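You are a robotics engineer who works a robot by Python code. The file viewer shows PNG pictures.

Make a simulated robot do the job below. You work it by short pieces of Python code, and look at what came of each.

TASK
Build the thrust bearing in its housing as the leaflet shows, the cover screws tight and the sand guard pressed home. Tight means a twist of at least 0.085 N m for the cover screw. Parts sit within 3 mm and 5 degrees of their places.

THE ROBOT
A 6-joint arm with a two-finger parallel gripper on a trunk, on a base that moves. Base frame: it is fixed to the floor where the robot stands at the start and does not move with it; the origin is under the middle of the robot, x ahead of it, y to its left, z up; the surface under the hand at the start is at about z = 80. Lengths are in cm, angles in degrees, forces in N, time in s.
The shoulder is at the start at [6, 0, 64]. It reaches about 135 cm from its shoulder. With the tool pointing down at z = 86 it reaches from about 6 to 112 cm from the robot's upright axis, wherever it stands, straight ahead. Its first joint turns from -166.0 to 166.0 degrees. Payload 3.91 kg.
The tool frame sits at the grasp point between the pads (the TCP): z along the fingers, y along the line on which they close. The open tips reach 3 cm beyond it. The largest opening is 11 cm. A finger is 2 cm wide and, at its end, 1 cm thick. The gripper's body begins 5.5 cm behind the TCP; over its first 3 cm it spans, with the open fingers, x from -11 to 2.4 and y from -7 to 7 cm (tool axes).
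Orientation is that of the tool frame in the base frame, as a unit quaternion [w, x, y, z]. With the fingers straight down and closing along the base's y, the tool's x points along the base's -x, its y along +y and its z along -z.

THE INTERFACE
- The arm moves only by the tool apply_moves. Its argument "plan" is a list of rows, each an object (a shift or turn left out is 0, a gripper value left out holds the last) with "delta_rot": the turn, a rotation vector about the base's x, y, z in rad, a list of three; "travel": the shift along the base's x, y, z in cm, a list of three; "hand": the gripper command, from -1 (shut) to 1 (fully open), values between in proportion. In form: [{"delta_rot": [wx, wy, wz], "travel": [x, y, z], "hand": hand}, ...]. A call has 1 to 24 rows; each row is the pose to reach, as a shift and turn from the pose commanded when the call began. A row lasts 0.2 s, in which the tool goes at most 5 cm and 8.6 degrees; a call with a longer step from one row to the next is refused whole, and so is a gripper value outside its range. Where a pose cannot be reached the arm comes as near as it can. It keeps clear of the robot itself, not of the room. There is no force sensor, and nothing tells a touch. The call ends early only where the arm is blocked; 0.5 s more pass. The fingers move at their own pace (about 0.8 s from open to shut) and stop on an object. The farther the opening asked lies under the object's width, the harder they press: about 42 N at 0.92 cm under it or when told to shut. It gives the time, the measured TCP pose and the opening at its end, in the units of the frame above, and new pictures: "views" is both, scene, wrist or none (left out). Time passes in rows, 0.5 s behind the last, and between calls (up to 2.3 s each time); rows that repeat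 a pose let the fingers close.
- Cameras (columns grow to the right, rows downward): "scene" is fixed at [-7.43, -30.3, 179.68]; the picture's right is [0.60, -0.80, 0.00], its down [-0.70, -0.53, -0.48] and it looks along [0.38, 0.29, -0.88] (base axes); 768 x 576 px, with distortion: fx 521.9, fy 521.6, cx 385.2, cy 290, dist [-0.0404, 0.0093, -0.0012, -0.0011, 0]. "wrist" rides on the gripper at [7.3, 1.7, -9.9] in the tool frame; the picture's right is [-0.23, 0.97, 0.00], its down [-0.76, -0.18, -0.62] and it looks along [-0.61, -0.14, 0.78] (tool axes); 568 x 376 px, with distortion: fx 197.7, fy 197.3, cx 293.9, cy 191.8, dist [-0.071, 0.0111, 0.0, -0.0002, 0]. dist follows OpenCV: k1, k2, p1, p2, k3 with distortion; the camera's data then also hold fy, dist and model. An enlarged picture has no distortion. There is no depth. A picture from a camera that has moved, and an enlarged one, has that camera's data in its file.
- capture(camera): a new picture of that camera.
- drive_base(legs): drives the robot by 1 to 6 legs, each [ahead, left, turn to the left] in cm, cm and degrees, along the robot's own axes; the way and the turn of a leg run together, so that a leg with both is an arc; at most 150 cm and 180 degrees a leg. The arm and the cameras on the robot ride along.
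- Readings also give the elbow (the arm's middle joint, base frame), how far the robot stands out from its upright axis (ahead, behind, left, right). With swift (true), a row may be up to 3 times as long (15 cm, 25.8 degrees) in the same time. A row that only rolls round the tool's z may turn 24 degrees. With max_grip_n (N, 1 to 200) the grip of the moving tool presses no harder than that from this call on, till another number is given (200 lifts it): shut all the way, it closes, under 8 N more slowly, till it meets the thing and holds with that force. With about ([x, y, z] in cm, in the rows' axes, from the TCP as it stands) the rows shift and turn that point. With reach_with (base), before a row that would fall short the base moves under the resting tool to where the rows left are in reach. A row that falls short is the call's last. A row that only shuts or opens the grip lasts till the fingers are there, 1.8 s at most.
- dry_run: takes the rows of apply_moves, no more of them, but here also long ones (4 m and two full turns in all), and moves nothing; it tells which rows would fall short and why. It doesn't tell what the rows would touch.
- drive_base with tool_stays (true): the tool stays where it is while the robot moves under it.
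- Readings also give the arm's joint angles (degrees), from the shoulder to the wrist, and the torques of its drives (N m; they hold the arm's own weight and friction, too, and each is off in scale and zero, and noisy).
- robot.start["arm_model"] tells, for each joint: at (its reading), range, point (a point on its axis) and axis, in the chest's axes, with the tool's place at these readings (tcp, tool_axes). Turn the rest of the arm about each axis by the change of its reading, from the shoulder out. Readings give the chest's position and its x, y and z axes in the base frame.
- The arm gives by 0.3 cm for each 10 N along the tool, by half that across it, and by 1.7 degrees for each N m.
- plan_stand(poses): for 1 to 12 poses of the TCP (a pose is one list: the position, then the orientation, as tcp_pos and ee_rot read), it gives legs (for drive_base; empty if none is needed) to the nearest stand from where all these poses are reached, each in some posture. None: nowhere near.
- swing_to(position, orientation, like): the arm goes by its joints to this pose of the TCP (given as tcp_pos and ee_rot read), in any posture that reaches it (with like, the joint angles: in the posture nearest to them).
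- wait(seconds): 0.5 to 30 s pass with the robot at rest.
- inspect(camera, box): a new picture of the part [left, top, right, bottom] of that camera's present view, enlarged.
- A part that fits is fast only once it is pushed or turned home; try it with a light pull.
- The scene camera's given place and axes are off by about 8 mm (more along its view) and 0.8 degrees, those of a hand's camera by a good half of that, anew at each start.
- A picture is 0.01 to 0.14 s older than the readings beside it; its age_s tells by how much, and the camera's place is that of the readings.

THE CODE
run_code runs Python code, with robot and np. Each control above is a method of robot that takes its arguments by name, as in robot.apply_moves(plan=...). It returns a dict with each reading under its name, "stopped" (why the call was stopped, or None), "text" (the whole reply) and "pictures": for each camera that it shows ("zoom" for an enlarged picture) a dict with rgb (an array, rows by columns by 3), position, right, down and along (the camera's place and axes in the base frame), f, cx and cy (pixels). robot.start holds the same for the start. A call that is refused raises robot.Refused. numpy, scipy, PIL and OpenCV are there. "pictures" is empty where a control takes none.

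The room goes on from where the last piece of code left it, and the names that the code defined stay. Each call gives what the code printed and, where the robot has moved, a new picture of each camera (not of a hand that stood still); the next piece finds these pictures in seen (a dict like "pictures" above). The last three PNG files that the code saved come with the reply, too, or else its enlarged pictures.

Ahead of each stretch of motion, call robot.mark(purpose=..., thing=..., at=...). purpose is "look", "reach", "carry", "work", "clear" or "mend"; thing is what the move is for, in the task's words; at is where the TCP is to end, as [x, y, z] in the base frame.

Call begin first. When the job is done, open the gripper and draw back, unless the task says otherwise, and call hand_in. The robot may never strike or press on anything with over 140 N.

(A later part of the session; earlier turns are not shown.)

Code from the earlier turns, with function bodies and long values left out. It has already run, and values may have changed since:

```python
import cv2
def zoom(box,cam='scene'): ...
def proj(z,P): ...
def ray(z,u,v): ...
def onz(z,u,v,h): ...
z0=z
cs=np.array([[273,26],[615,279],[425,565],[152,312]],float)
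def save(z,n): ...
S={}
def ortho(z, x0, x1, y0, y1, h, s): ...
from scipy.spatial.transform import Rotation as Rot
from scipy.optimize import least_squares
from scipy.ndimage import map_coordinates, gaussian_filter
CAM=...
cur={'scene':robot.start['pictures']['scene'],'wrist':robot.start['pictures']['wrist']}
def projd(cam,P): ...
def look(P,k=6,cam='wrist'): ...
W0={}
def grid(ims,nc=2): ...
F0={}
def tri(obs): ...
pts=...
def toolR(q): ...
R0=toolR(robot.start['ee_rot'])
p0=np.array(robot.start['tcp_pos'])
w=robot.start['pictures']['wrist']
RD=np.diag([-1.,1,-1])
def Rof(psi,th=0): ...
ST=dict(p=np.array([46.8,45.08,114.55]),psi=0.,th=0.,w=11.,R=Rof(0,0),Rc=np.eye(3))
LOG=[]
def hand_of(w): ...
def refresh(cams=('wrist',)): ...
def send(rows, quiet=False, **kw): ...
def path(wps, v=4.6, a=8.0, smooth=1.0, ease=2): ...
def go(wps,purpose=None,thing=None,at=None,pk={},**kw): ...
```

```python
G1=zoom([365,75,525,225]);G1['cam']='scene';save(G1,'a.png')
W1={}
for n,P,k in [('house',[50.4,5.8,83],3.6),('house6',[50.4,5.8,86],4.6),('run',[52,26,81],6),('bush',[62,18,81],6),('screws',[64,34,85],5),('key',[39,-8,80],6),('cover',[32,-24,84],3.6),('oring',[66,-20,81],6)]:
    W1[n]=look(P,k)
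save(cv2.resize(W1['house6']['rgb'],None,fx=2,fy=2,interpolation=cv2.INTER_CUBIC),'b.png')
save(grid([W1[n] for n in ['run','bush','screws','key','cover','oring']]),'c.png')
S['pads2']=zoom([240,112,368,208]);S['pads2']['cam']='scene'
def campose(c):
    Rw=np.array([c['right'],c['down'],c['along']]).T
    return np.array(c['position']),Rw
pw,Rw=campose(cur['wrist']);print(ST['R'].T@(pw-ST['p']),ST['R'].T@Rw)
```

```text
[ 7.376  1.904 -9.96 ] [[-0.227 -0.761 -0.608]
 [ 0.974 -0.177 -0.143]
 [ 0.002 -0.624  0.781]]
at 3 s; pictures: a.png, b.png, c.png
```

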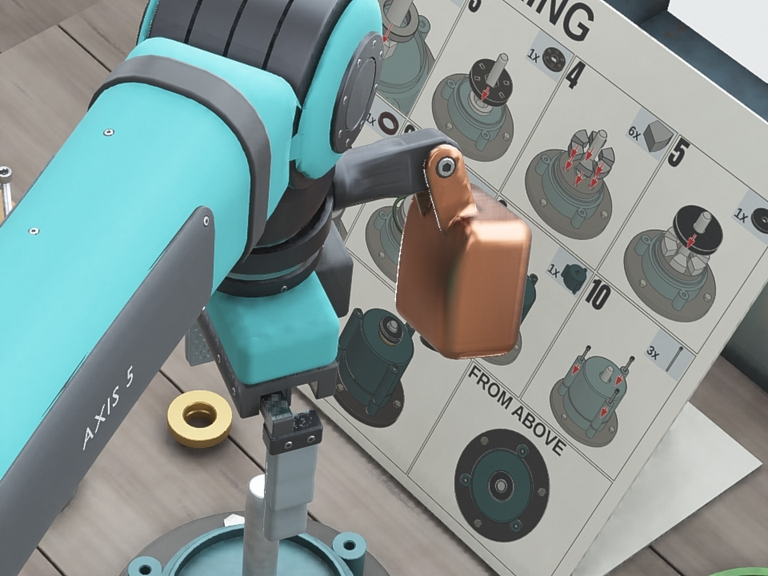

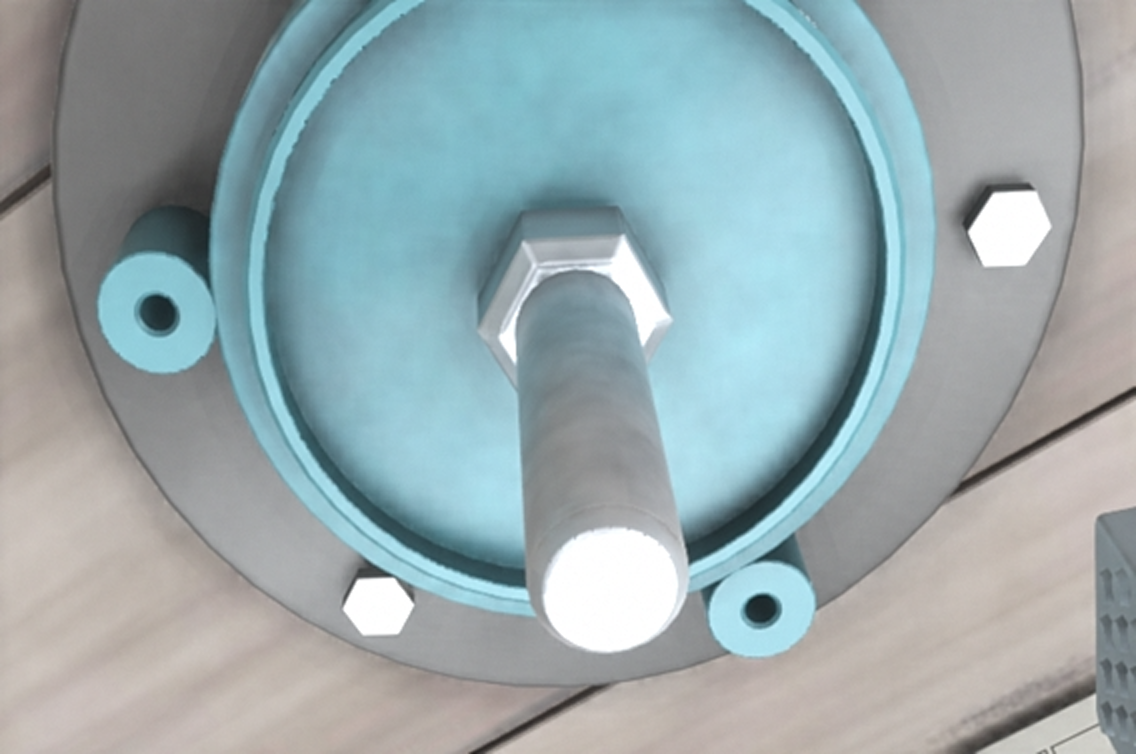

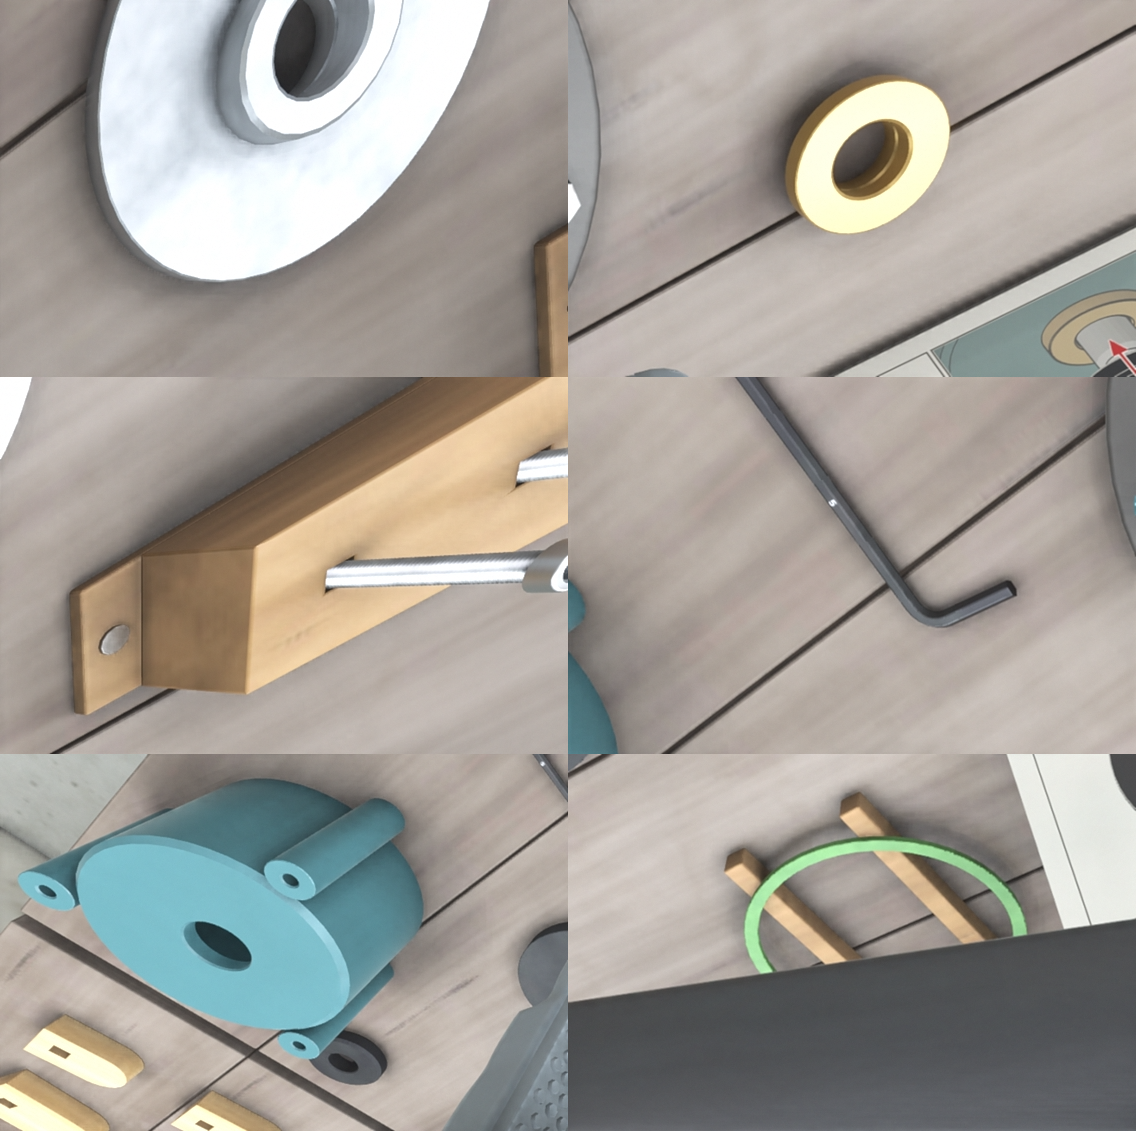

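```python
CAL={'scene':np.zeros(6),'wrist':np.zeros(6)}   # dp (cam axes, cm), dr (deg)
STOPN={}   # per stop noise
for d,i in [(W0,0),(F0,0),(W1,1)]:
    for z in d.values(): z['cam']='wrist';z['stop']=i
def cpose(z,cal=None,sn=None):
    cal=CAL if cal is None else cal; sn=STOPN if sn is None else sn
    if '_R' not in z:
        U,_,Vt=np.linalg.svd(np.array([z['right'],z['down'],z['along']]).T); z['_R']=U@Vt
    c=cal[z['cam']];R=z['_R'];p=z['position']+R@c[:3];R=R@Rot.from_rotvec(np.radians(c[3:])).as_matrix()
    n=sn.get(z.get('stop'))
    if n is not None and z['cam']=='wrist':
        p=p+n[:3];R=Rot.from_rotvec(np.radians(n[3:])).as_matrix()@R
    return p,R
def pj(z,P,pr=None):
    p,R=pr or cpose(z);Q=(np.asarray(P,float)-p)@R
    return np.stack([z['cx']+z['f']*Q[...,0]/Q[...,2],z['cy']+z['f']*Q[...,1]/Q[...,2]],-1)
def rays(z,uv,pr=None):
    p,R=pr or cpose(z);uv=np.asarray(uv,float)
    d=np.stack([(uv[...,0]-z['cx'])/z['f'],(uv[...,1]-z['cy'])/z['f'],np.ones(uv.shape[:-1])],-1)@R.T
    return p,d/np.linalg.norm(d,axis=-1,keepdims=True)
def bp(z,uv,h,pr=None):
    p,d=rays(z,uv,pr);return p+d*((h-p[2])/d[...,2])[...,None]
def tri2(obs):
    A=np.zeros((3,3));b=np.zeros(3)
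    for z,u,v in obs:
        p,d=rays(z,[u,v]);M=np.eye(3)-np.outer(d,d);A+=M;b+=M@p
    P=np.linalg.solve(A,b)
    return P,[pj(z,P)-[u,v] for z,u,v in obs]
h6=W1['house6']
pts['shaft'].append((h6,610/2-.25,588/2-.25))
pts['lugF'].append((h6,762/2-.25,608/2-.25))
pts['lugN'].append((h6,157/2-.25,313/2-.25))
pts['boltR']=[(S['house'],582,357),(h6,378/2-.25,606/2-.25)]
pts['boltF']=[(W0['house'],510,224),(h6,1009/2-.25,229/2-.25)]
pts['bush'].append((W1['bush'],873-568,159))
pts['rivS'].append((W1['screws'],115,639-377))
pts['key'].append((W1['key'],1011-568,587-377))
pts['cl1']=[(S['cover'],199,62),(W1['cover'],290,880-754)]
pts['cl2']=[(S['cover'],574,196),(W1['cover'],299,1045-754)]
pts['cl3']=[(S['cover'],282,434),(W1['cover'],45,890-754)]
pts['k5']=[(S['key'],176,306),(W1['key'],832-568,503-377)]
pts['rail1']=[(S['oring'],117,284),(W1['oring'],853-568,804-754)]
pts['rail2']=[(S['oring'],234,390),(W1['oring'],741-568,860-754)]
names=list(pts)
def res(x):
    cal={'scene':x[:6],'wrist':x[6:12]};P=x[12:].reshape(-1,3);r=[]
    for n,p in zip(names,P):
        for z,u,v in pts[n]: r+=list((pj(z,p,cpose(z,cal,{}))-[u,v])/1.0)
    D=dict(zip(names,P))
    for a,b in [('lugL','lugF'),('lugL','lugN'),('cl1','cl2'),('cl1','cl3'),('sc1','sc2'),('sc1','sc3'),('boltN','boltR'),('boltN','boltF'),('rivS','rivP'),('rail1','rail2')]:
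        r.append((D[a][2]-D[b][2])/0.02)
    r+=list(((D['lugL']+D['lugF']+D['lugN'])/3-D['shaft'])[:2]/0.02)
    r+=list(x[:3]/.6)+list(x[3:6]/.6)+list(x[6:9]/.35)+list(x[9:12]/.35)
    return np.array(r)
x0=np.r_[np.zeros(12),np.concatenate([tri2(pts[n])[0] for n in names])]
s=least_squares(res,x0,loss='soft_l1')
CAL={'scene':s.x[:6],'wrist':s.x[6:12]};print(CAL,s.cost)
PT=dict(zip(names,s.x[12:].reshape(-1,3)))
for n in names: print(n,PT[n],[np.round(pj(z,PT[n])-[u,v],1) for z,u,v in pts[n]])
```

```text
{'scene': array([-0.187,  0.626, -0.009,  0.642, -0.576,  0.687]), 'wrist': array([ 0.244, -0.114, -0.203,  0.108, -0.087,  0.014])} 18.32218488771153
shaft [49.967  6.806 94.465] [array([-0.9,  0.4]), array([0.3, 0.4]), array([-0.2,  0.4])]
lugL [48.148 13.762 83.409] [array([ 0.1, -0.2]), array([-0. , -0.2])]
lugF [56.91   4.9   83.407] [array([-0.2, -0.7]), array([ 0.3, -0.9]), array([-0.5,  0.5])]
lugN [44.84   1.753 83.412] [array([ 0.5, -0.1]), array([ 0.1, -1. ]), array([ 0.2, -0.1])]
boltN [42.218  8.956 81.076] [array([ 0.1, -0.2]), array([-0. , -0.2])]
run [51.422 27.289 81.777] [array([-0.6,  0.5]), array([-0. ,  0.9])]
bush [61.539 19.465 80.997] [array([-0.4, -0.4]), array([0.3, 3.7]), array([-1.1, -0.4])]
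sc1 [63.509 33.336 89.424] [array([-0.2,  0.1]), array([-0. ,  0.2])]
sc2 [64.578 37.233 89.426] [array([ 0.3, -0.2]), array([ 0.1, -0.4])]
sc3 [65.647 41.139 89.424] [array([-0. , -0.2]), array([-0.1, -0.1])]
rivS [62.718 30.622 80.19 ] [array([ 0.3, -0.2]), array([-0. , -0.8]), array([0.1, 0.1])]
rivP [48.256 36.698 80.189] [array([ 0.4, -0.3]), array([ 0.1, -0.5])]
padc [53.37  37.782 82.451] [array([-0.6,  0.5]), array([-0.1,  0.8])]
key [42.734 -5.159 79.633] [array([ 0.5, -0.1]), array([-0.5, -0.2]), array([ 0.4, -0.4])]
boltR [51.995 -0.963 81.079] [array([0.9, 0.1]), array([ 0.2, -1.3])]
boltF [55.707 12.467 81.073] [array([-0.8,  0.3]), array([ 0.3, -0.1])]
cl1 [ 31.598 -15.642  87.359] [array([-0. , -0.2]), array([-0.2,  0.1])]
cl2 [ 34.733 -27.667  87.356] [array([ 0.3, -0.3]), array([-0.5, -0.5])]
cl3 [ 22.731 -24.371  87.364] [array([-0.6,  0.5]), array([0.7, 0.7])]
k5 [37.261 -6.299 79.955] [array([ 1.2, -0.3]), array([-0.1, -0.8])]
rail1 [ 61.195 -13.866  80.008] [array([-0.2,  3.4]), array([1.3, 0.4])]
rail2 [ 59.732 -19.712  80.005] [array([-0.6,  0.2]), array([0. , 1.6])]
at 3 s; pictures: none, as the robot has not moved
```

```python
def circ(c,r,n=120,a0=0,a1=360):
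    a=np.radians(np.linspace(a0,a1,n,endpoint=(a1-a0)!=360))
    return np.stack([c[0]+r*np.cos(a),c[1]+r*np.sin(a),np.full(n,c[2],float)],-1)
def poly(c,r,a0,n=6):
    a=np.radians(a0+360/n*np.arange(n+1))
    return np.stack([c[0]+r*np.cos(a),c[1]+r*np.sin(a),np.full(n+1,c[2],float)],-1)
def draw(z,curves,k=2,col=(255,0,0),dots=False,gam=1):
    im=z['rgb']
    if gam!=1: im=(255*(im/255.)**gam).astype('u1')
    im=cv2.resize(im,None,fx=k,fy=k,interpolation=cv2.INTER_CUBIC)
    for C in curves:
        C=np.atleast_2d(C);uv=(pj(z,C)+.5)*k-.5
        if dots or len(uv)==1 or len(uv)>30:
            for u,v in uv:
                if abs(u)<1e4 and abs(v)<1e4: cv2.circle(im,(int(u*16),int(v*16)),16 if len(uv)>1 else 40,col,-1,cv2.LINE_AA,4)
        else: cv2.polylines(im,[(np.clip(uv,-1e4,1e4)*16).astype('i4')],False,col,1,cv2.LINE_AA,4)
    return im
def orth(z,c,half,h,s,gam=1,tick=1.0):
    # top view at height h; right = +x, up = +y
    n=int(2*half*s);g=(np.arange(n)+.5)/s-half
    X,Y=np.meshgrid(c[0]+g,c[1]-g)
    uv=pj(z,np.stack([X,Y,np.full_like(X,h)],-1)).astype('f4')
    im=cv2.remap(z['rgb'],uv[...,0],uv[...,1],cv2.INTER_CUBIC)
    if gam!=1: im=(255*(im/255.)**gam).astype('u1')
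    return im
def edges(z,P,T,win=5,pol=0,minc=4,mask=None):
    # P: 3D samples, T: 3D outward offsets; gives sub-pixel edge points
    if '_g' not in z: z['_g']=np.stack([gaussian_filter(z['rgb'][...,i].astype('f4'),0.7) for i in range(3)])
    uv=pj(z,P);H,W=z['rgb'].shape[:2]
    tan=pj(z,P+0.01*np.cross([0,0,1.],T))-uv if T.ndim==2 else None
    n=np.stack([tan[:,1],-tan[:,0]],-1);n/=np.linalg.norm(n,axis=1,keepdims=True)
    n*=np.sign(((pj(z,P+0.01*T)-uv)*n).sum(1))[:,None]
    s=np.arange(-win-1,win+1.01,.25);q=uv[:,None]+s[None,:,None]*n[:,None]
    ok=(q[...,0].min(1)>1)&(q[...,0].max(1)<W-2)&(q[...,1].min(1)>1)&(q[...,1].max(1)<H-2)
    I=np.stack([map_coordinates(g,[q[...,1],q[...,0]],order=1) for g in z['_g']],-1)
    d=(I[:,4:]-I[:,:-4]);ss=s[2:-2]
    m=np.sqrt((d**2).mean(-1)) if pol==0 else pol*d.mean(-1)
    out=[]
    for i in np.where(ok)[0]:
        j=m[i].argmax()
        if m[i,j]<minc or j<3 or j>len(ss)-4: continue
        w=np.maximum(m[i,j-3:j+4]-0.5*m[i,j],0);t=(w*ss[j-3:j+4]).sum()/w.sum()
        out.append(uv[i]+t*n[i])
    return np.array(out).reshape(-1,2)
def cedges(z,c,r,win=5,pol=0,a0=0,a1=360,n=120,minc=4):
    P=circ(c,r,n,a0,a1);T=(P-np.asarray(c,float))/r
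    return edges(z,P,T,win,pol,minc)
def cres(z,E,c,r,pr=None):
    pr=pr or cpose(z)
    Q=bp(z,E,c[2],pr);d=Q[:,:2]-np.asarray(c[:2]);u=d/np.linalg.norm(d,axis=1,keepdims=True)
    P=np.c_[np.asarray(c[:2])+u*r,np.full(len(u),c[2])]
    uv=pj(z,P,pr);t=pj(z,P+0.01*np.c_[-u[:,1],u[:,0],0*u[:,0]],pr)-uv;t/=np.linalg.norm(t,axis=1,keepdims=True)
    return (E-uv)[:,0]*t[:,1]-(E-uv)[:,1]*t[:,0]
def fitc(zs,c,r,free='xyzr',wins=(8,4,2.5),pol=0,arcs=None,minc=4,v=True):
    x=np.r_[c,r].astype(float);idx=['xyzr'.index(k) for k in free]
    for w in wins:
        E=[cedges(z,x[:3],x[3],w,pol,*(arcs[i] if arcs and arcs[i] else (0,360)),minc=minc) for i,z in enumerate(zs)]
        def f(y):
            xx=x.copy();xx[idx]=y
            return np.concatenate([cres(z,e,xx[:3],xx[3]) for z,e in zip(zs,E) if len(e)])
        s=least_squares(f,x[idx],loss='cauchy',f_scale=max(.4,w/6));x[idx]=s.x
    if v: print(x,'n',[len(e) for e in E],'med',round(float(np.median(abs(s.fun))),2))
    return x
HC=np.array([49.967,6.806])
hs=[S['house'],W0['house'],W1['house']]
cv_=[circ([*HC,83.4],6.2),circ([*HC,84.0],5.6),circ([*HC,84.0],5.3),circ([*HC,83.4],5.3),circ([*HC,80.6],9.6),poly([*HC,83.4],1.62,-15.3),poly([*HC,85.2],1.62,-15.3),circ([*HC,94.45],.7,40),circ([*HC,94],.9,40)]
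save(draw(hs[0],cv_),'a.png');save(draw(hs[1],cv_),'b.png');save(draw(hs[2],cv_),'c.png')
```

```text
at 3 s; pictures: a.png, b.png, c.png
```

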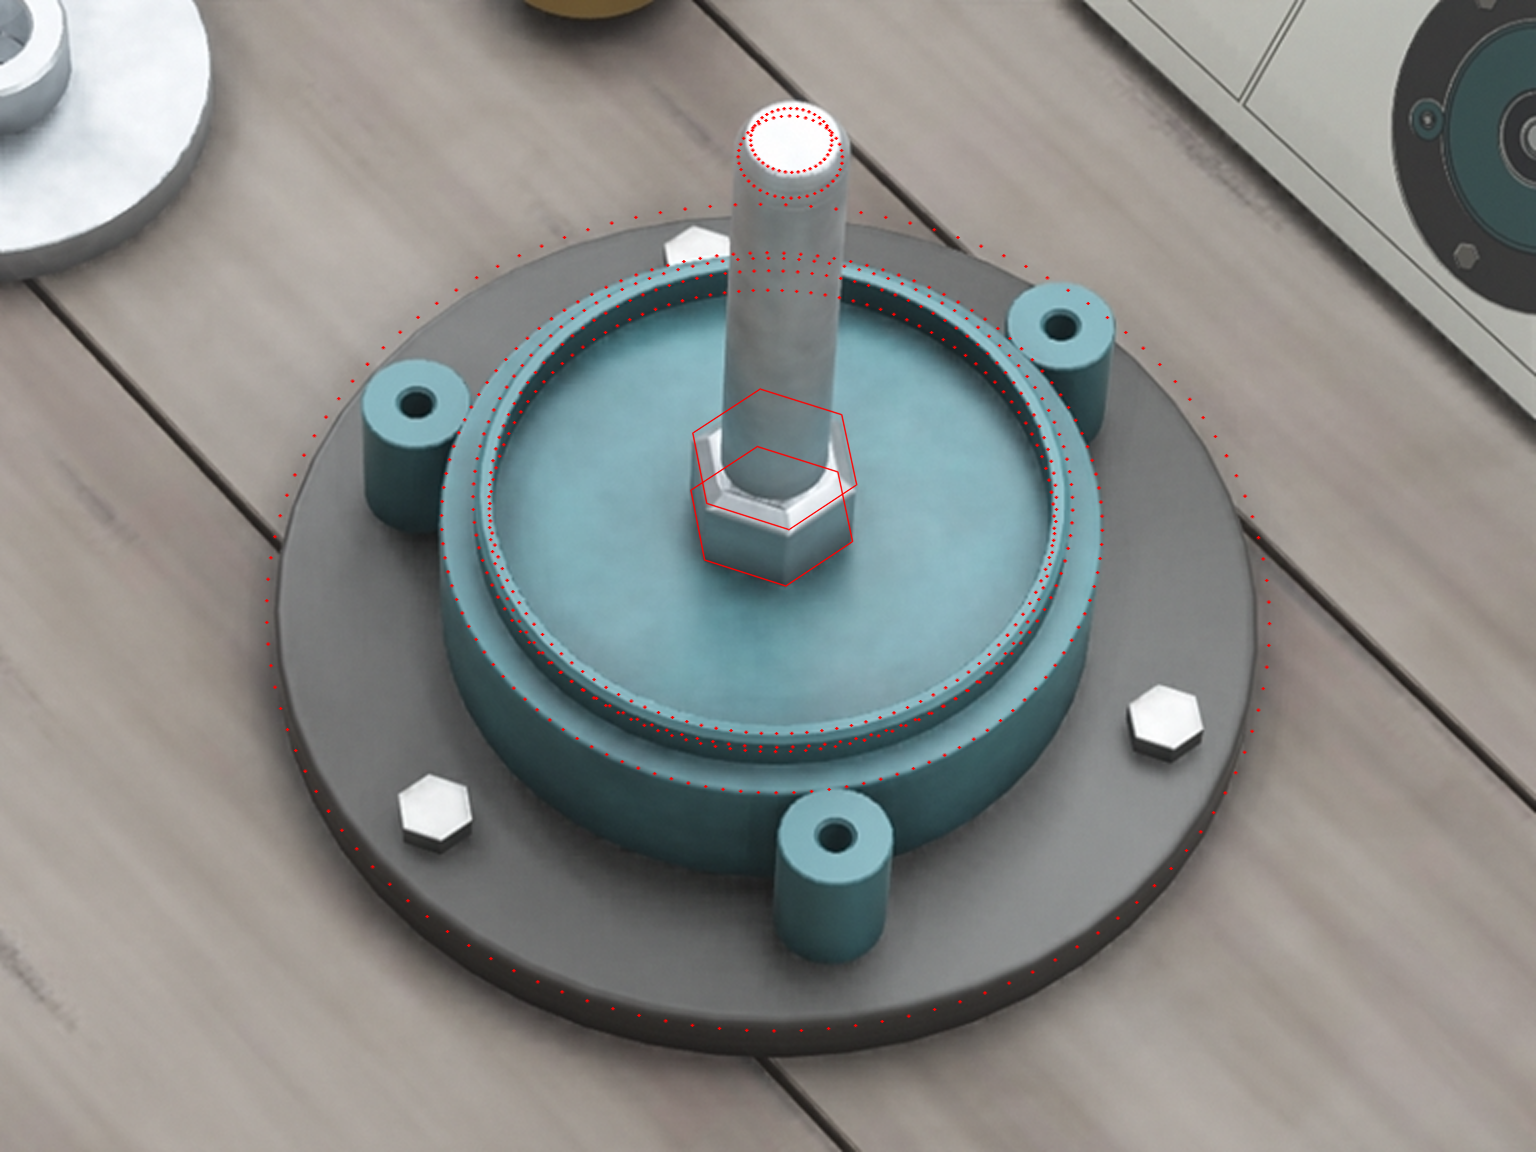

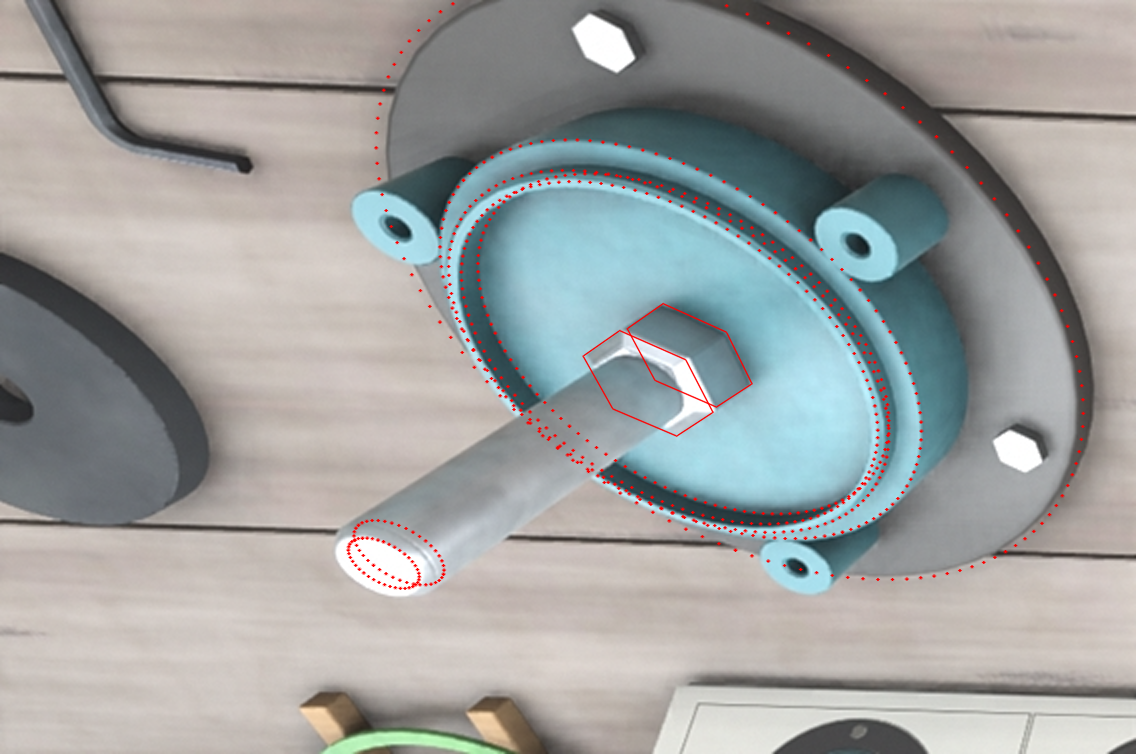

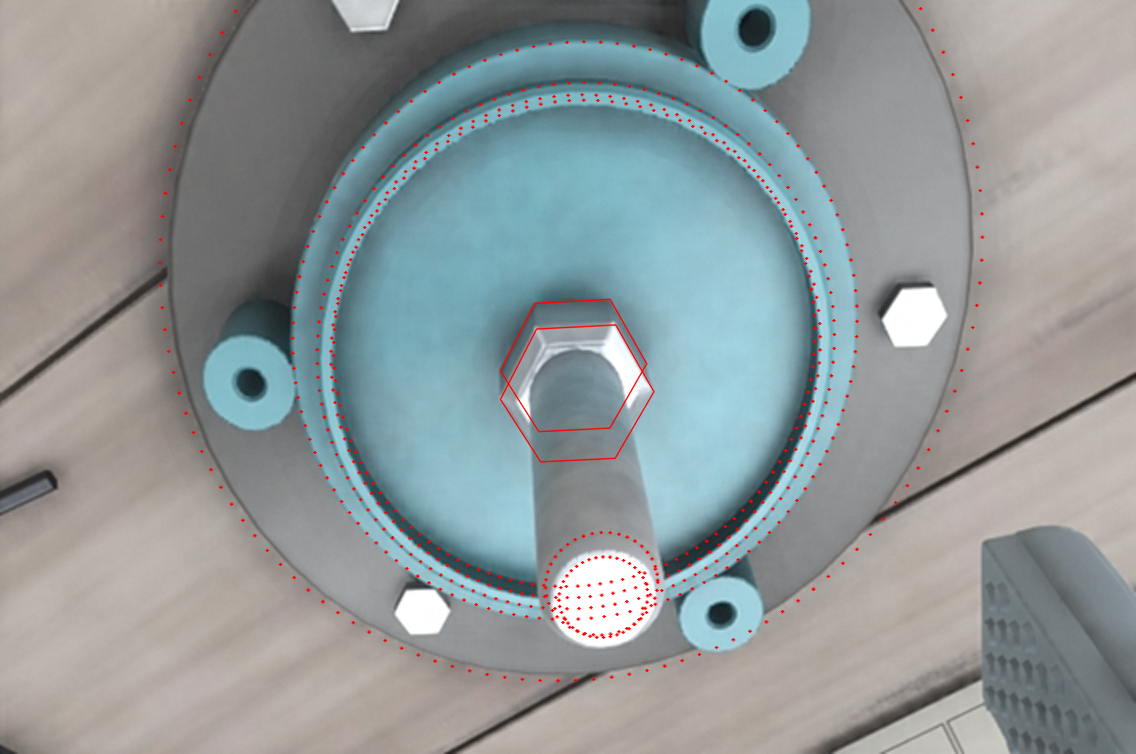

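```python
ZT=79.5
def init(z,uv,h): return bp(z,uv,h)
PARTS={}
print('washer');c=init(S['wash'],[262,402],80.2);a=fitc([S['wash']],c,2.8,'xyr');b=fitc([S['wash']],c,1.7,'xyr');PARTS['wash']=a
print('guard');c=init(S['wash'],[486,177],80.7);a=fitc([S['wash']],c,2.4,'xyr');b=fitc([S['wash']],c,1.0,'xyr');PARTS['guard']=a
print('carrier');c=init(S['carr'],[523,338],80.7);a=fitc([S['carr']],c,4.8,'xyr');PARTS['carr']=a
print('disc');c=init(S['key'],[605,286],80.6);a=fitc([S['key'],W0['disc']],c,4.8,'xyzr');b=fitc([S['key']],a[:3],1.05,'xyr');PARTS['disc']=a
print('brown');c=init(S['oring'],[576,385],80.3);a=fitc([S['oring']],c,2.85,'xyr');b=fitc([S['oring']],c,1.8,'xyr');PARTS['brown']=a
print('oring');c=init(S['oring'],[305,243],80.7);a=fitc([S['oring'],W1['oring'],W0['oring']],c,6.2,'xyzr',wins=(5,3,2));b=fitc([S['oring'],W1['oring'],W0['oring']],a[:3],5.65,'xyzr',wins=(3,2));PARTS['oring']=a
print('runner');a=fitc([S['run'],W0['run'],W1['run']],[51.42,27.29,80.5],4.6,'xyzr');PARTS['run']=a;a=fitc([S['run'],W0['run'],W1['run']],[51.42,27.29,81.8],1.65,'xyzr',wins=(4,2))
print('bush');a=fitc([S['run'],W0['bush'],W1['bush']],PT['bush'],2.1,'xyzr');PARTS['bush']=a
print('cover');c=(PT['cl1']+PT['cl2']+PT['cl3'])/3;print(c);a=fitc([S['cover'],W1['cover']],c,5.9,'xyzr',wins=(4,2));PARTS['cover']=a;fitc([S['cover'],W1['cover']],c,1.55,'xyzr',wins=(4,2))
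def pair(z,c,r,zb,ri=None): 
    L=[circ(c[:3],r),circ([c[0],c[1],zb],r)]
    return L+([circ(c[:3],ri),circ([c[0],c[1],zb],ri)] if ri else [])
save(draw(S['wash'],pair(0,PARTS['wash'],PARTS['wash'][3],ZT,1.7)+pair(0,PARTS['guard'],2.6,ZT,1.0))[150:1050,250:1200],'a.png')
save(draw(S['carr'],pair(0,PARTS['carr'],PARTS['carr'][3],ZT),gam=.7)[380:1000,700:1400],'b.png')
save(draw(S['oring'],pair(0,PARTS['brown'],PARTS['brown'][3],ZT,1.8)+[circ(PARTS['oring'][:3],PARTS['oring'][3])])[150:1000,150:1400],'c.png')
for z,u,v in [(F0['l'],355,50),(F0['l'],391,115),(F0['r'],688-568,72),(F0['r'],689-568,152)]:
    P=bp(z,[u,v],114.55-3); print(RD.T@(P-[46.8,45.08,114.55]))
```

```text
washer
[ 25.197 -35.411  80.2     2.774] n [120] med 0.14
[ 25.207 -35.412  80.2     1.737] n [117] med 0.11
guard
[ 35.854 -37.679  80.7     2.451] n [106] med 0.33
[ 35.79  -37.666  80.7     1.11 ] n [108] med 0.13
carrier
[ 50.552 -37.044  80.7     4.799] n [110] med 0.11
disc
[ 46.565 -18.283  80.678   4.797] n [114, 85] med 0.46
[ 46.508 -18.291  80.678   1.052] n [96] med 0.17
brown
[ 67.305 -29.957  80.3     2.89 ] n [120] med 0.4
[ 67.229 -29.94   80.3     1.883] n [111] med 0.29
oring
[ 66.756 -18.682  80.773   6.19 ] n [120, 31, 39] med 0.26
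[ 66.754 -18.683  80.776   5.612] n [120, 22, 33] med 0.27
runner
[51.374 27.227 80.397  4.604] n [120, 120, 65] med 0.41
[51.365 27.211 81.798  1.697] n [87, 75, 73] med 0.29
bush
[61.544 19.431 81.016  2.088] n [120, 91, 120] med 0.38
cover
[ 29.687 -22.56   87.36 ]
[ 29.669 -22.578  87.385   5.81 ] n [120, 81] med 0.18
[ 29.69  -22.58   87.397   1.579] n [114, 83] med 0.22
[ 0.489 -5.435  3.   ]
[-1.356 -5.427  3.   ]
[0.482 5.501 3.   ]
[-1.612  5.506  3.   ]
at 3 s; pictures: a.png, b.png, c.png
```

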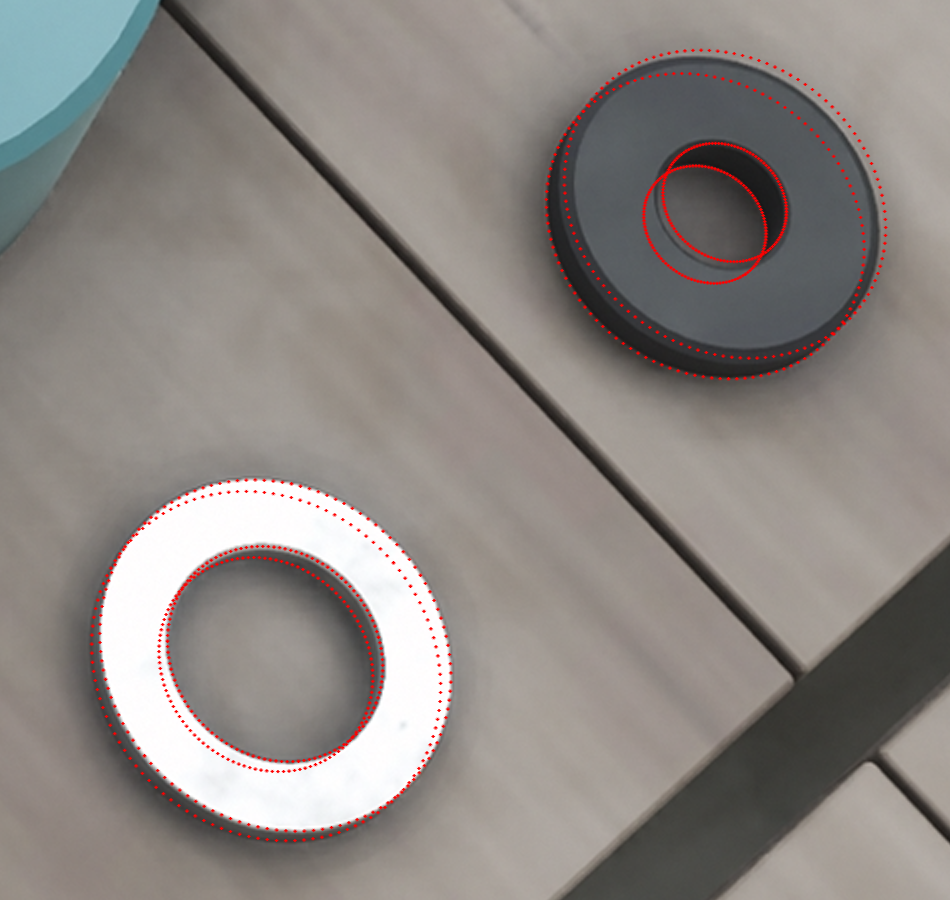

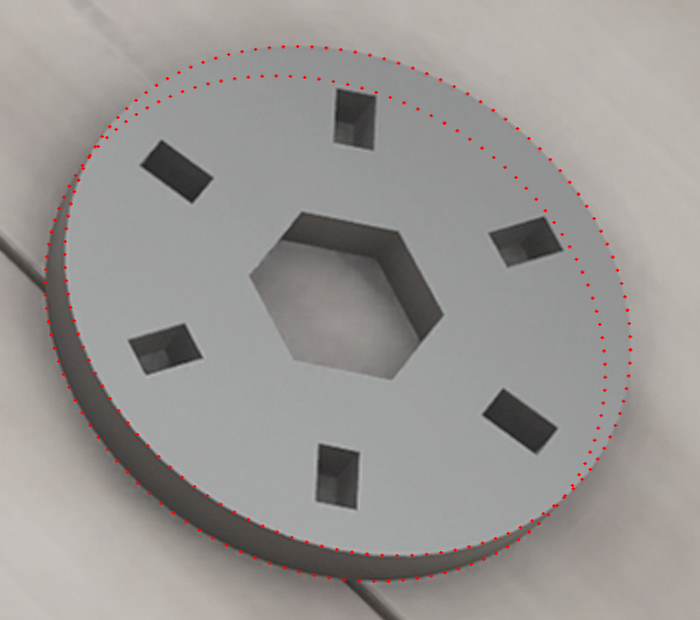

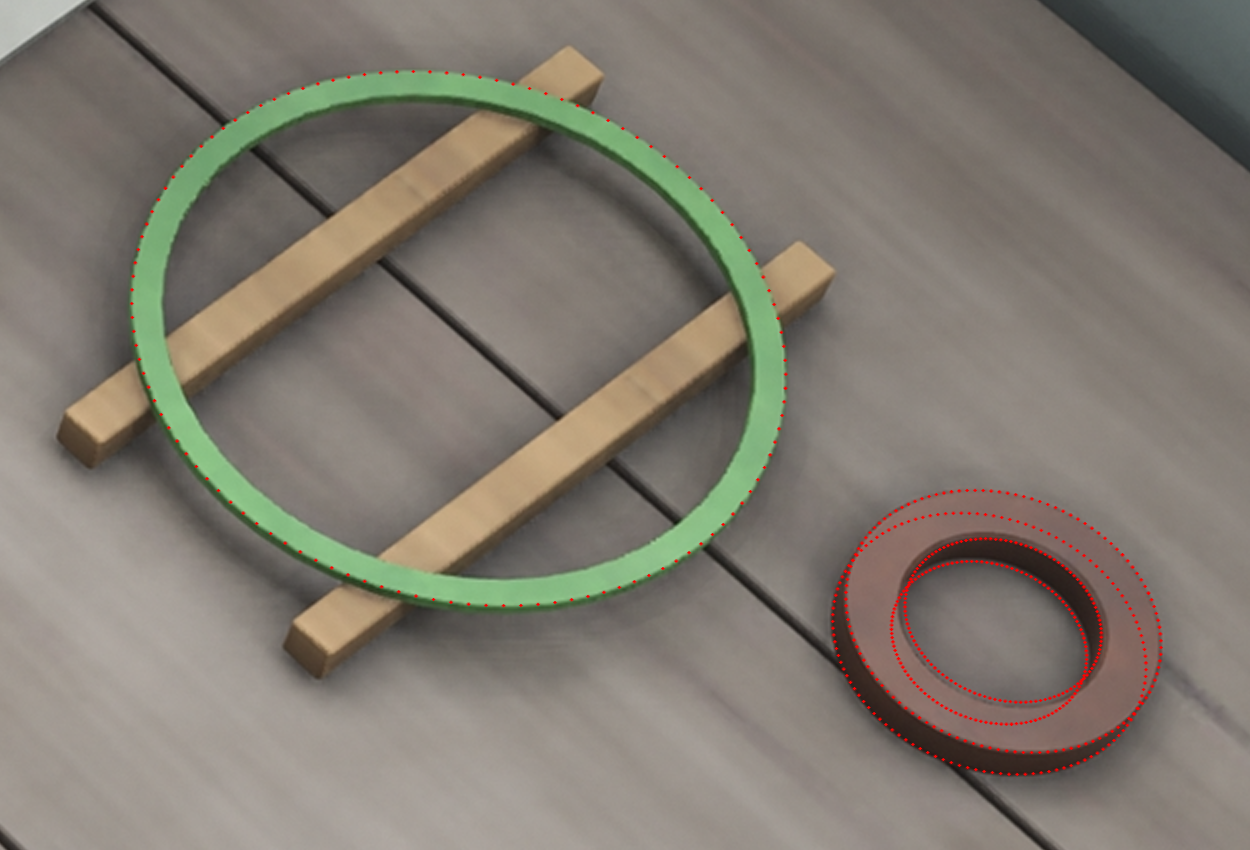

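```python
z=zoom([480,380,768,576]);z['cam']='scene';S['next']=z
o=orth(z,[28,-48],20,79.5,20)
for x in range(10,50,5):
    cv2.line(o,(int((x-8)*20),0),(int((x-8)*20),800),(255,255,0),1);cv2.putText(o,str(x),(int((x-8)*20),15),0,.5,(255,0,0))
for y in range(-65,-28,5):
    cv2.line(o,(0,int((-28-y)*20)),(800,int((-28-y)*20)),(255,255,0),1);cv2.putText(o,str(y),(0,int((-28-y)*20)),0,.5,(255,0,0))
save(o,'a.png')
z0['cam']='scene'
bl=bp(z0,cs[3],ZT);br=bp(z0,cs[2],ZT);print(bl,br)
e=(br-bl)/np.linalg.norm(br-bl)
for c,b in [(cs[0],bl),(cs[1],br)]:
    p,d=rays(z0,c);t=((b-p)@e)/(d@e);print('top',p+t*d)
# gripper box in the side view
Rt=ST['R'];pt=np.array([47.0,7.2,104.05])
def T(P,p=None,R=None): return (pt if p is None else p)+np.asarray(P,float)@(Rt if R is None else R).T
L=[T([[1,-5.5,3],[-1,-5.5,3],[-1,-6.5,3],[1,-6.5,3],[1,-5.5,3]]),T([[1,-6.5,3],[1,-6.5,-5.5]]),T([[-1,-6.5,3],[-1,-6.5,-5.5]]),T([[2.4,-7,-5.5],[-11,-7,-5.5],[-11,7,-5.5],[2.4,7,-5.5],[2.4,-7,-5.5]]),T([[2.4,-7,-8.5],[-11,-7,-8.5]])]
save(draw(G1,L),'b.png')
```

```text
[73.303 34.479 79.5  ] [62.045 -6.389 79.5  ]
top [ 87.893  30.46  105.765]
top [ 76.738 -10.436 105.591]
at 3 s; pictures: a.png, b.png
```

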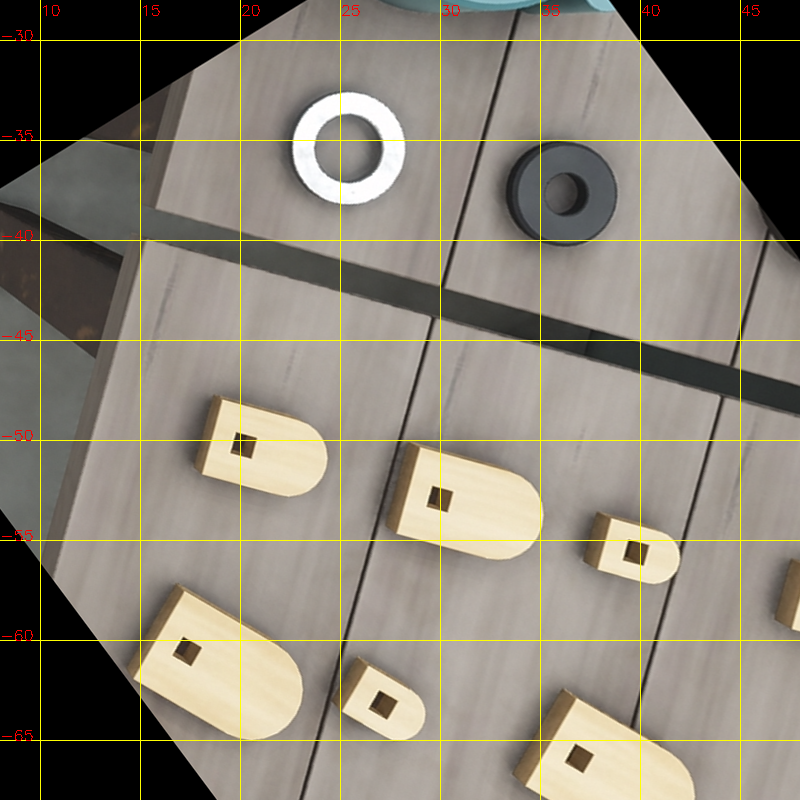

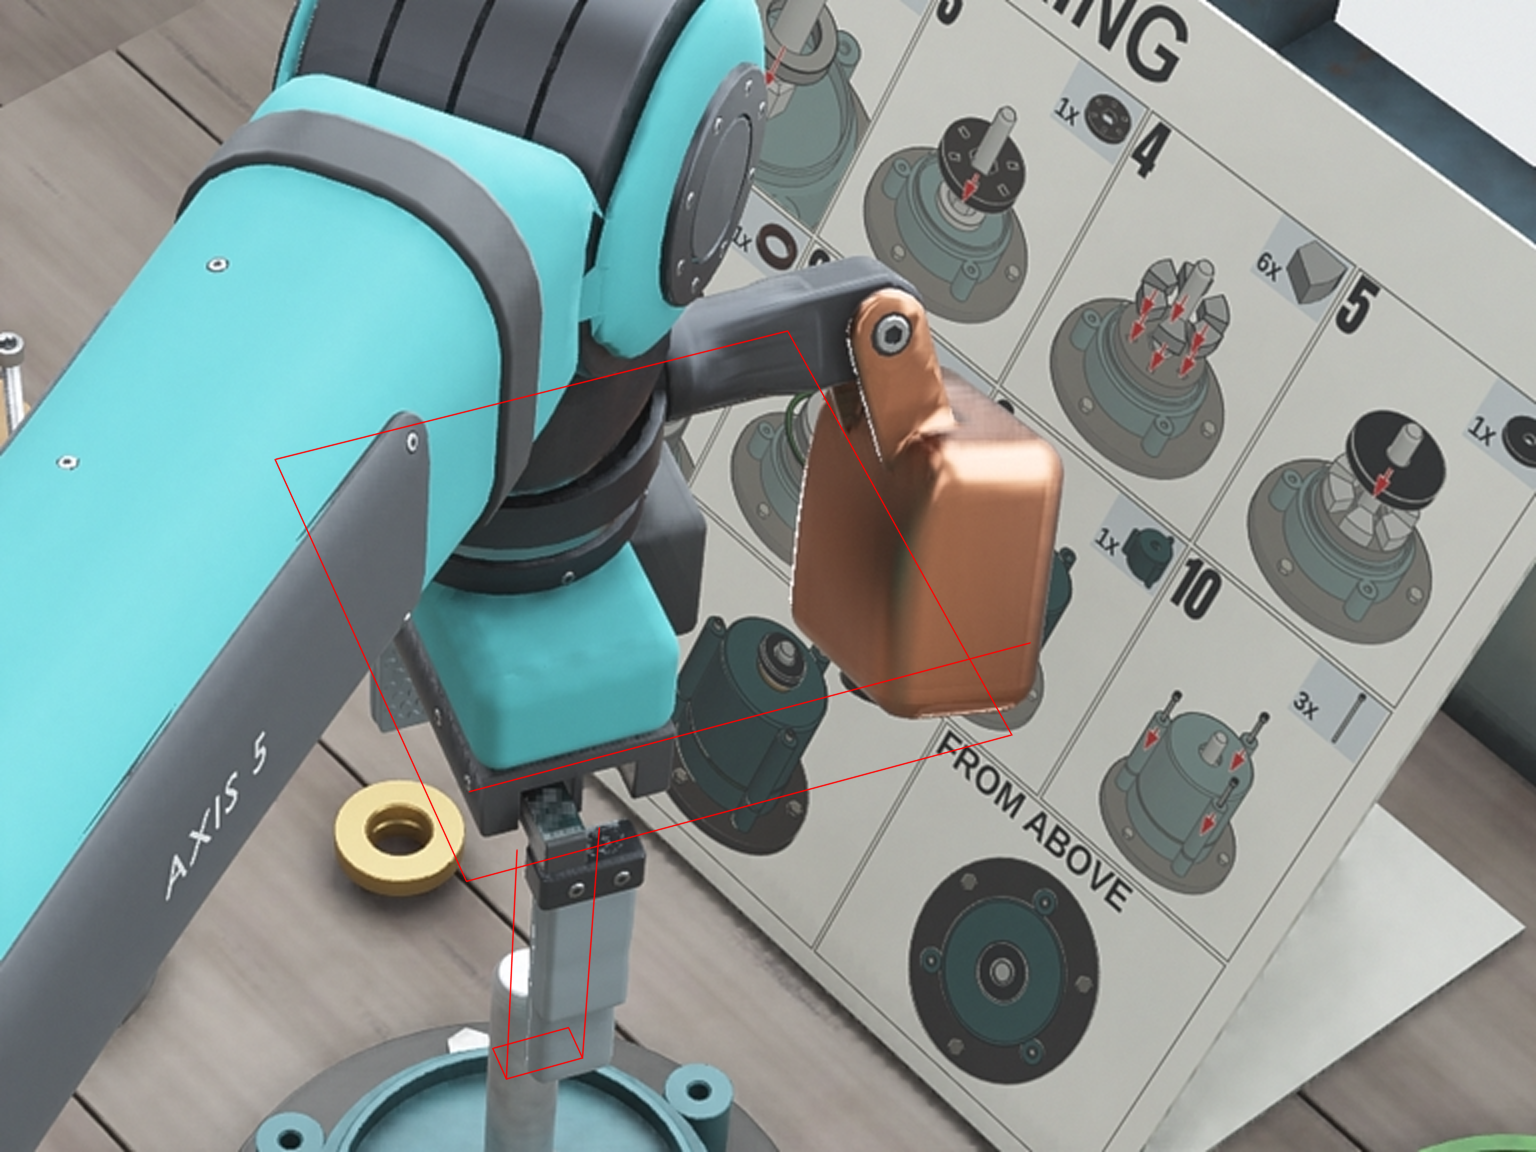

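```python
go([([35,-21,99],-55,20,9)],'reach','washer',at=[25,-36,82])
def toolpose(c=None):
    # tool pose implied by the hand camera's given place
    pw,Rw=campose(c or cur['wrist']);U,_,Vt=np.linalg.svd(Rw);Rw=U@Vt
    R=Rw@RCT.T;return pw-R@PCT,R
pw,Rw=campose(robot.start['pictures']['wrist']);U,_,Vt=np.linalg.svd(Rw)
RCT=RD.T@(U@Vt);PCT=np.array([7.27,1.73,-9.91])
def err():
    p,R=toolpose();print('pose err',p-ST['p'],np.degrees(Rot.from_matrix(R@ST['R'].T).as_rotvec()),'reading-cam',np.array(ST['r']['tcp_pos'])-p,np.degrees(Rot.from_matrix(toolR(ST['r']['ee_rot'])@R.T).as_rotvec()))
err()
```

```text
cmd [ 35. -21.  99.] -55.0 20.0 | tcp [34.64, -21.2, 99.0] [-0.154, 0.455, 0.873, 0.081] w 8.99 j [39.6, -16.6, 0.0, 115.7, 5.5, 100.3, 15.6] tq [-0.99, -7.36, 0.22, -20.28, -0.06, 0.23, 0.0] t 5.9
pose err [-0.358 -0.151  0.085] [ 0.253 -0.023 -0.144] reading-cam [-0.002 -0.049 -0.085] [-0.172 -0.01   0.075]
at 6 s; pictures: scene, wrist
```

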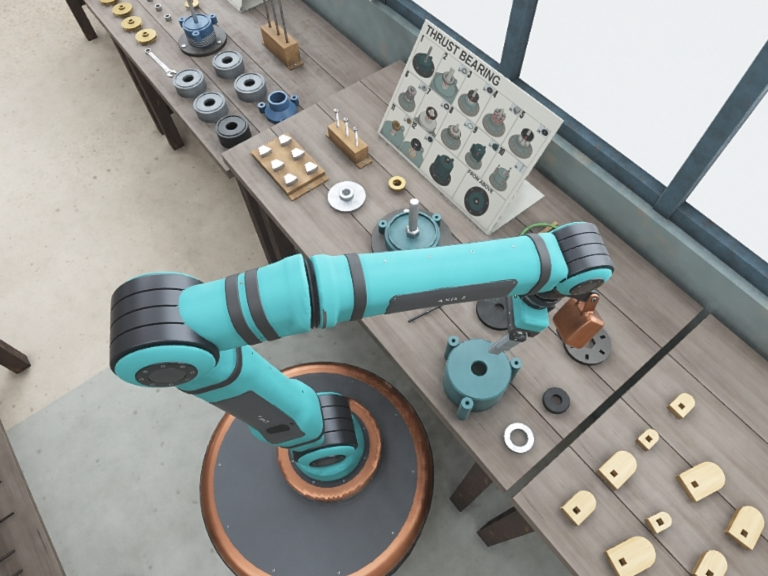

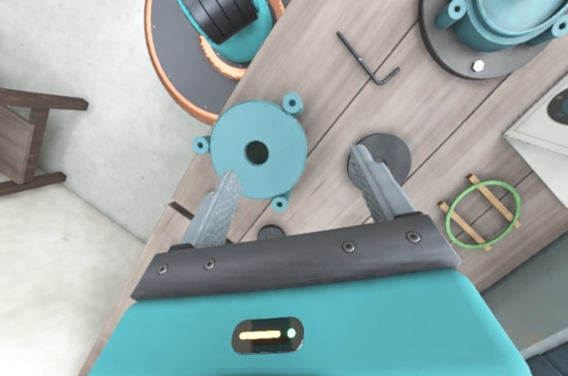

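```python
r=robot.capture(camera='wrist');print(r['text']);print(r.keys());cur['wrist']=r['pictures']['wrist'];err()
print(ST['r']['text'])
STOP=2
def looks(items,cam='wrist'):
    D={}
    for n,P,k in items:
        D[n]=look(P,k,cam);D[n]['stop']=STOP
    return D
W2=looks([('cover',[29.7,-22.6,87.4],3),('key',[39,-7,80],5),('lugN',[47,1,82],3.6),('oring',[66.7,-18.7,80.7],4.5),('disc',[46.5,-18.3,80.7],5)])
save(grid([W2[n] for n in W2]),'a.png')
G2=look([37,-23,100],6,'scene');p2,R2=toolpose()
def fing(p,R,w,off=0):
    L=[]
    for s in (-1,1):
        a=s*w/2;b=s*(w/2+1)
        L+=[T([[1+off,a,3],[-1+off,a,3],[-1+off,b,3],[1+off,b,3],[1+off,a,3]],p,R),T([[1+off,a,3],[1+off,a,-5.5]],p,R),T([[-1+off,a,3],[-1+off,a,-5.5]],p,R),T([[1+off,b,3],[1+off,b,-2]],p,R),T([[-1+off,b,3],[-1+off,b,-2]],p,R)]
    return L
save(draw(G2,fing(p2,R2,9)),'b.png')
F2=looks([('l',T([0,-4.5,1],p2,R2),4),('r',T([0,4.5,1],p2,R2),4)])
save(grid([draw(F2[k],fing(p2,R2,9)) for k in F2],1),'c.png')
```

```text
taken
dict_keys(['stopped', 'text', 'taken', 'pictures'])
pose err [-0.358 -0.151  0.085] [ 0.253 -0.023 -0.144] reading-cam [-0.002 -0.049 -0.085] [-0.172 -0.01   0.075]
time_s: 5.9
tcp_pos: [34.64, -21.2, 99.0]
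ee_rot: [-0.154, 0.455, 0.873, 0.081]
width: 8.99
joint angles: [39.6, -16.6, 0.0, 115.7, 5.5, 100.3, 15.6]
joint torques: [-0.99, -7.36, 0.22, -20.28, -0.06, 0.23, 0.0]
elbow: [-3.53, 8.01, 122.21]
joints allow a turn about the tool's z of: [150.0, -180.0]
robot x, y, heading: [-0.04, -0.08, 0.2]
stands out: [44.9, 30.5, 30.5, 36.2]
chest position: [5.99, -0.06, 64.16]
chest axes: [[1.0, -0.0001, -0.0014], [0.0001, 1.0, 0.0004], [0.0014, -0.0004, 1.0]]
at 6 s; pictures: a.png, b.png, c.png
```

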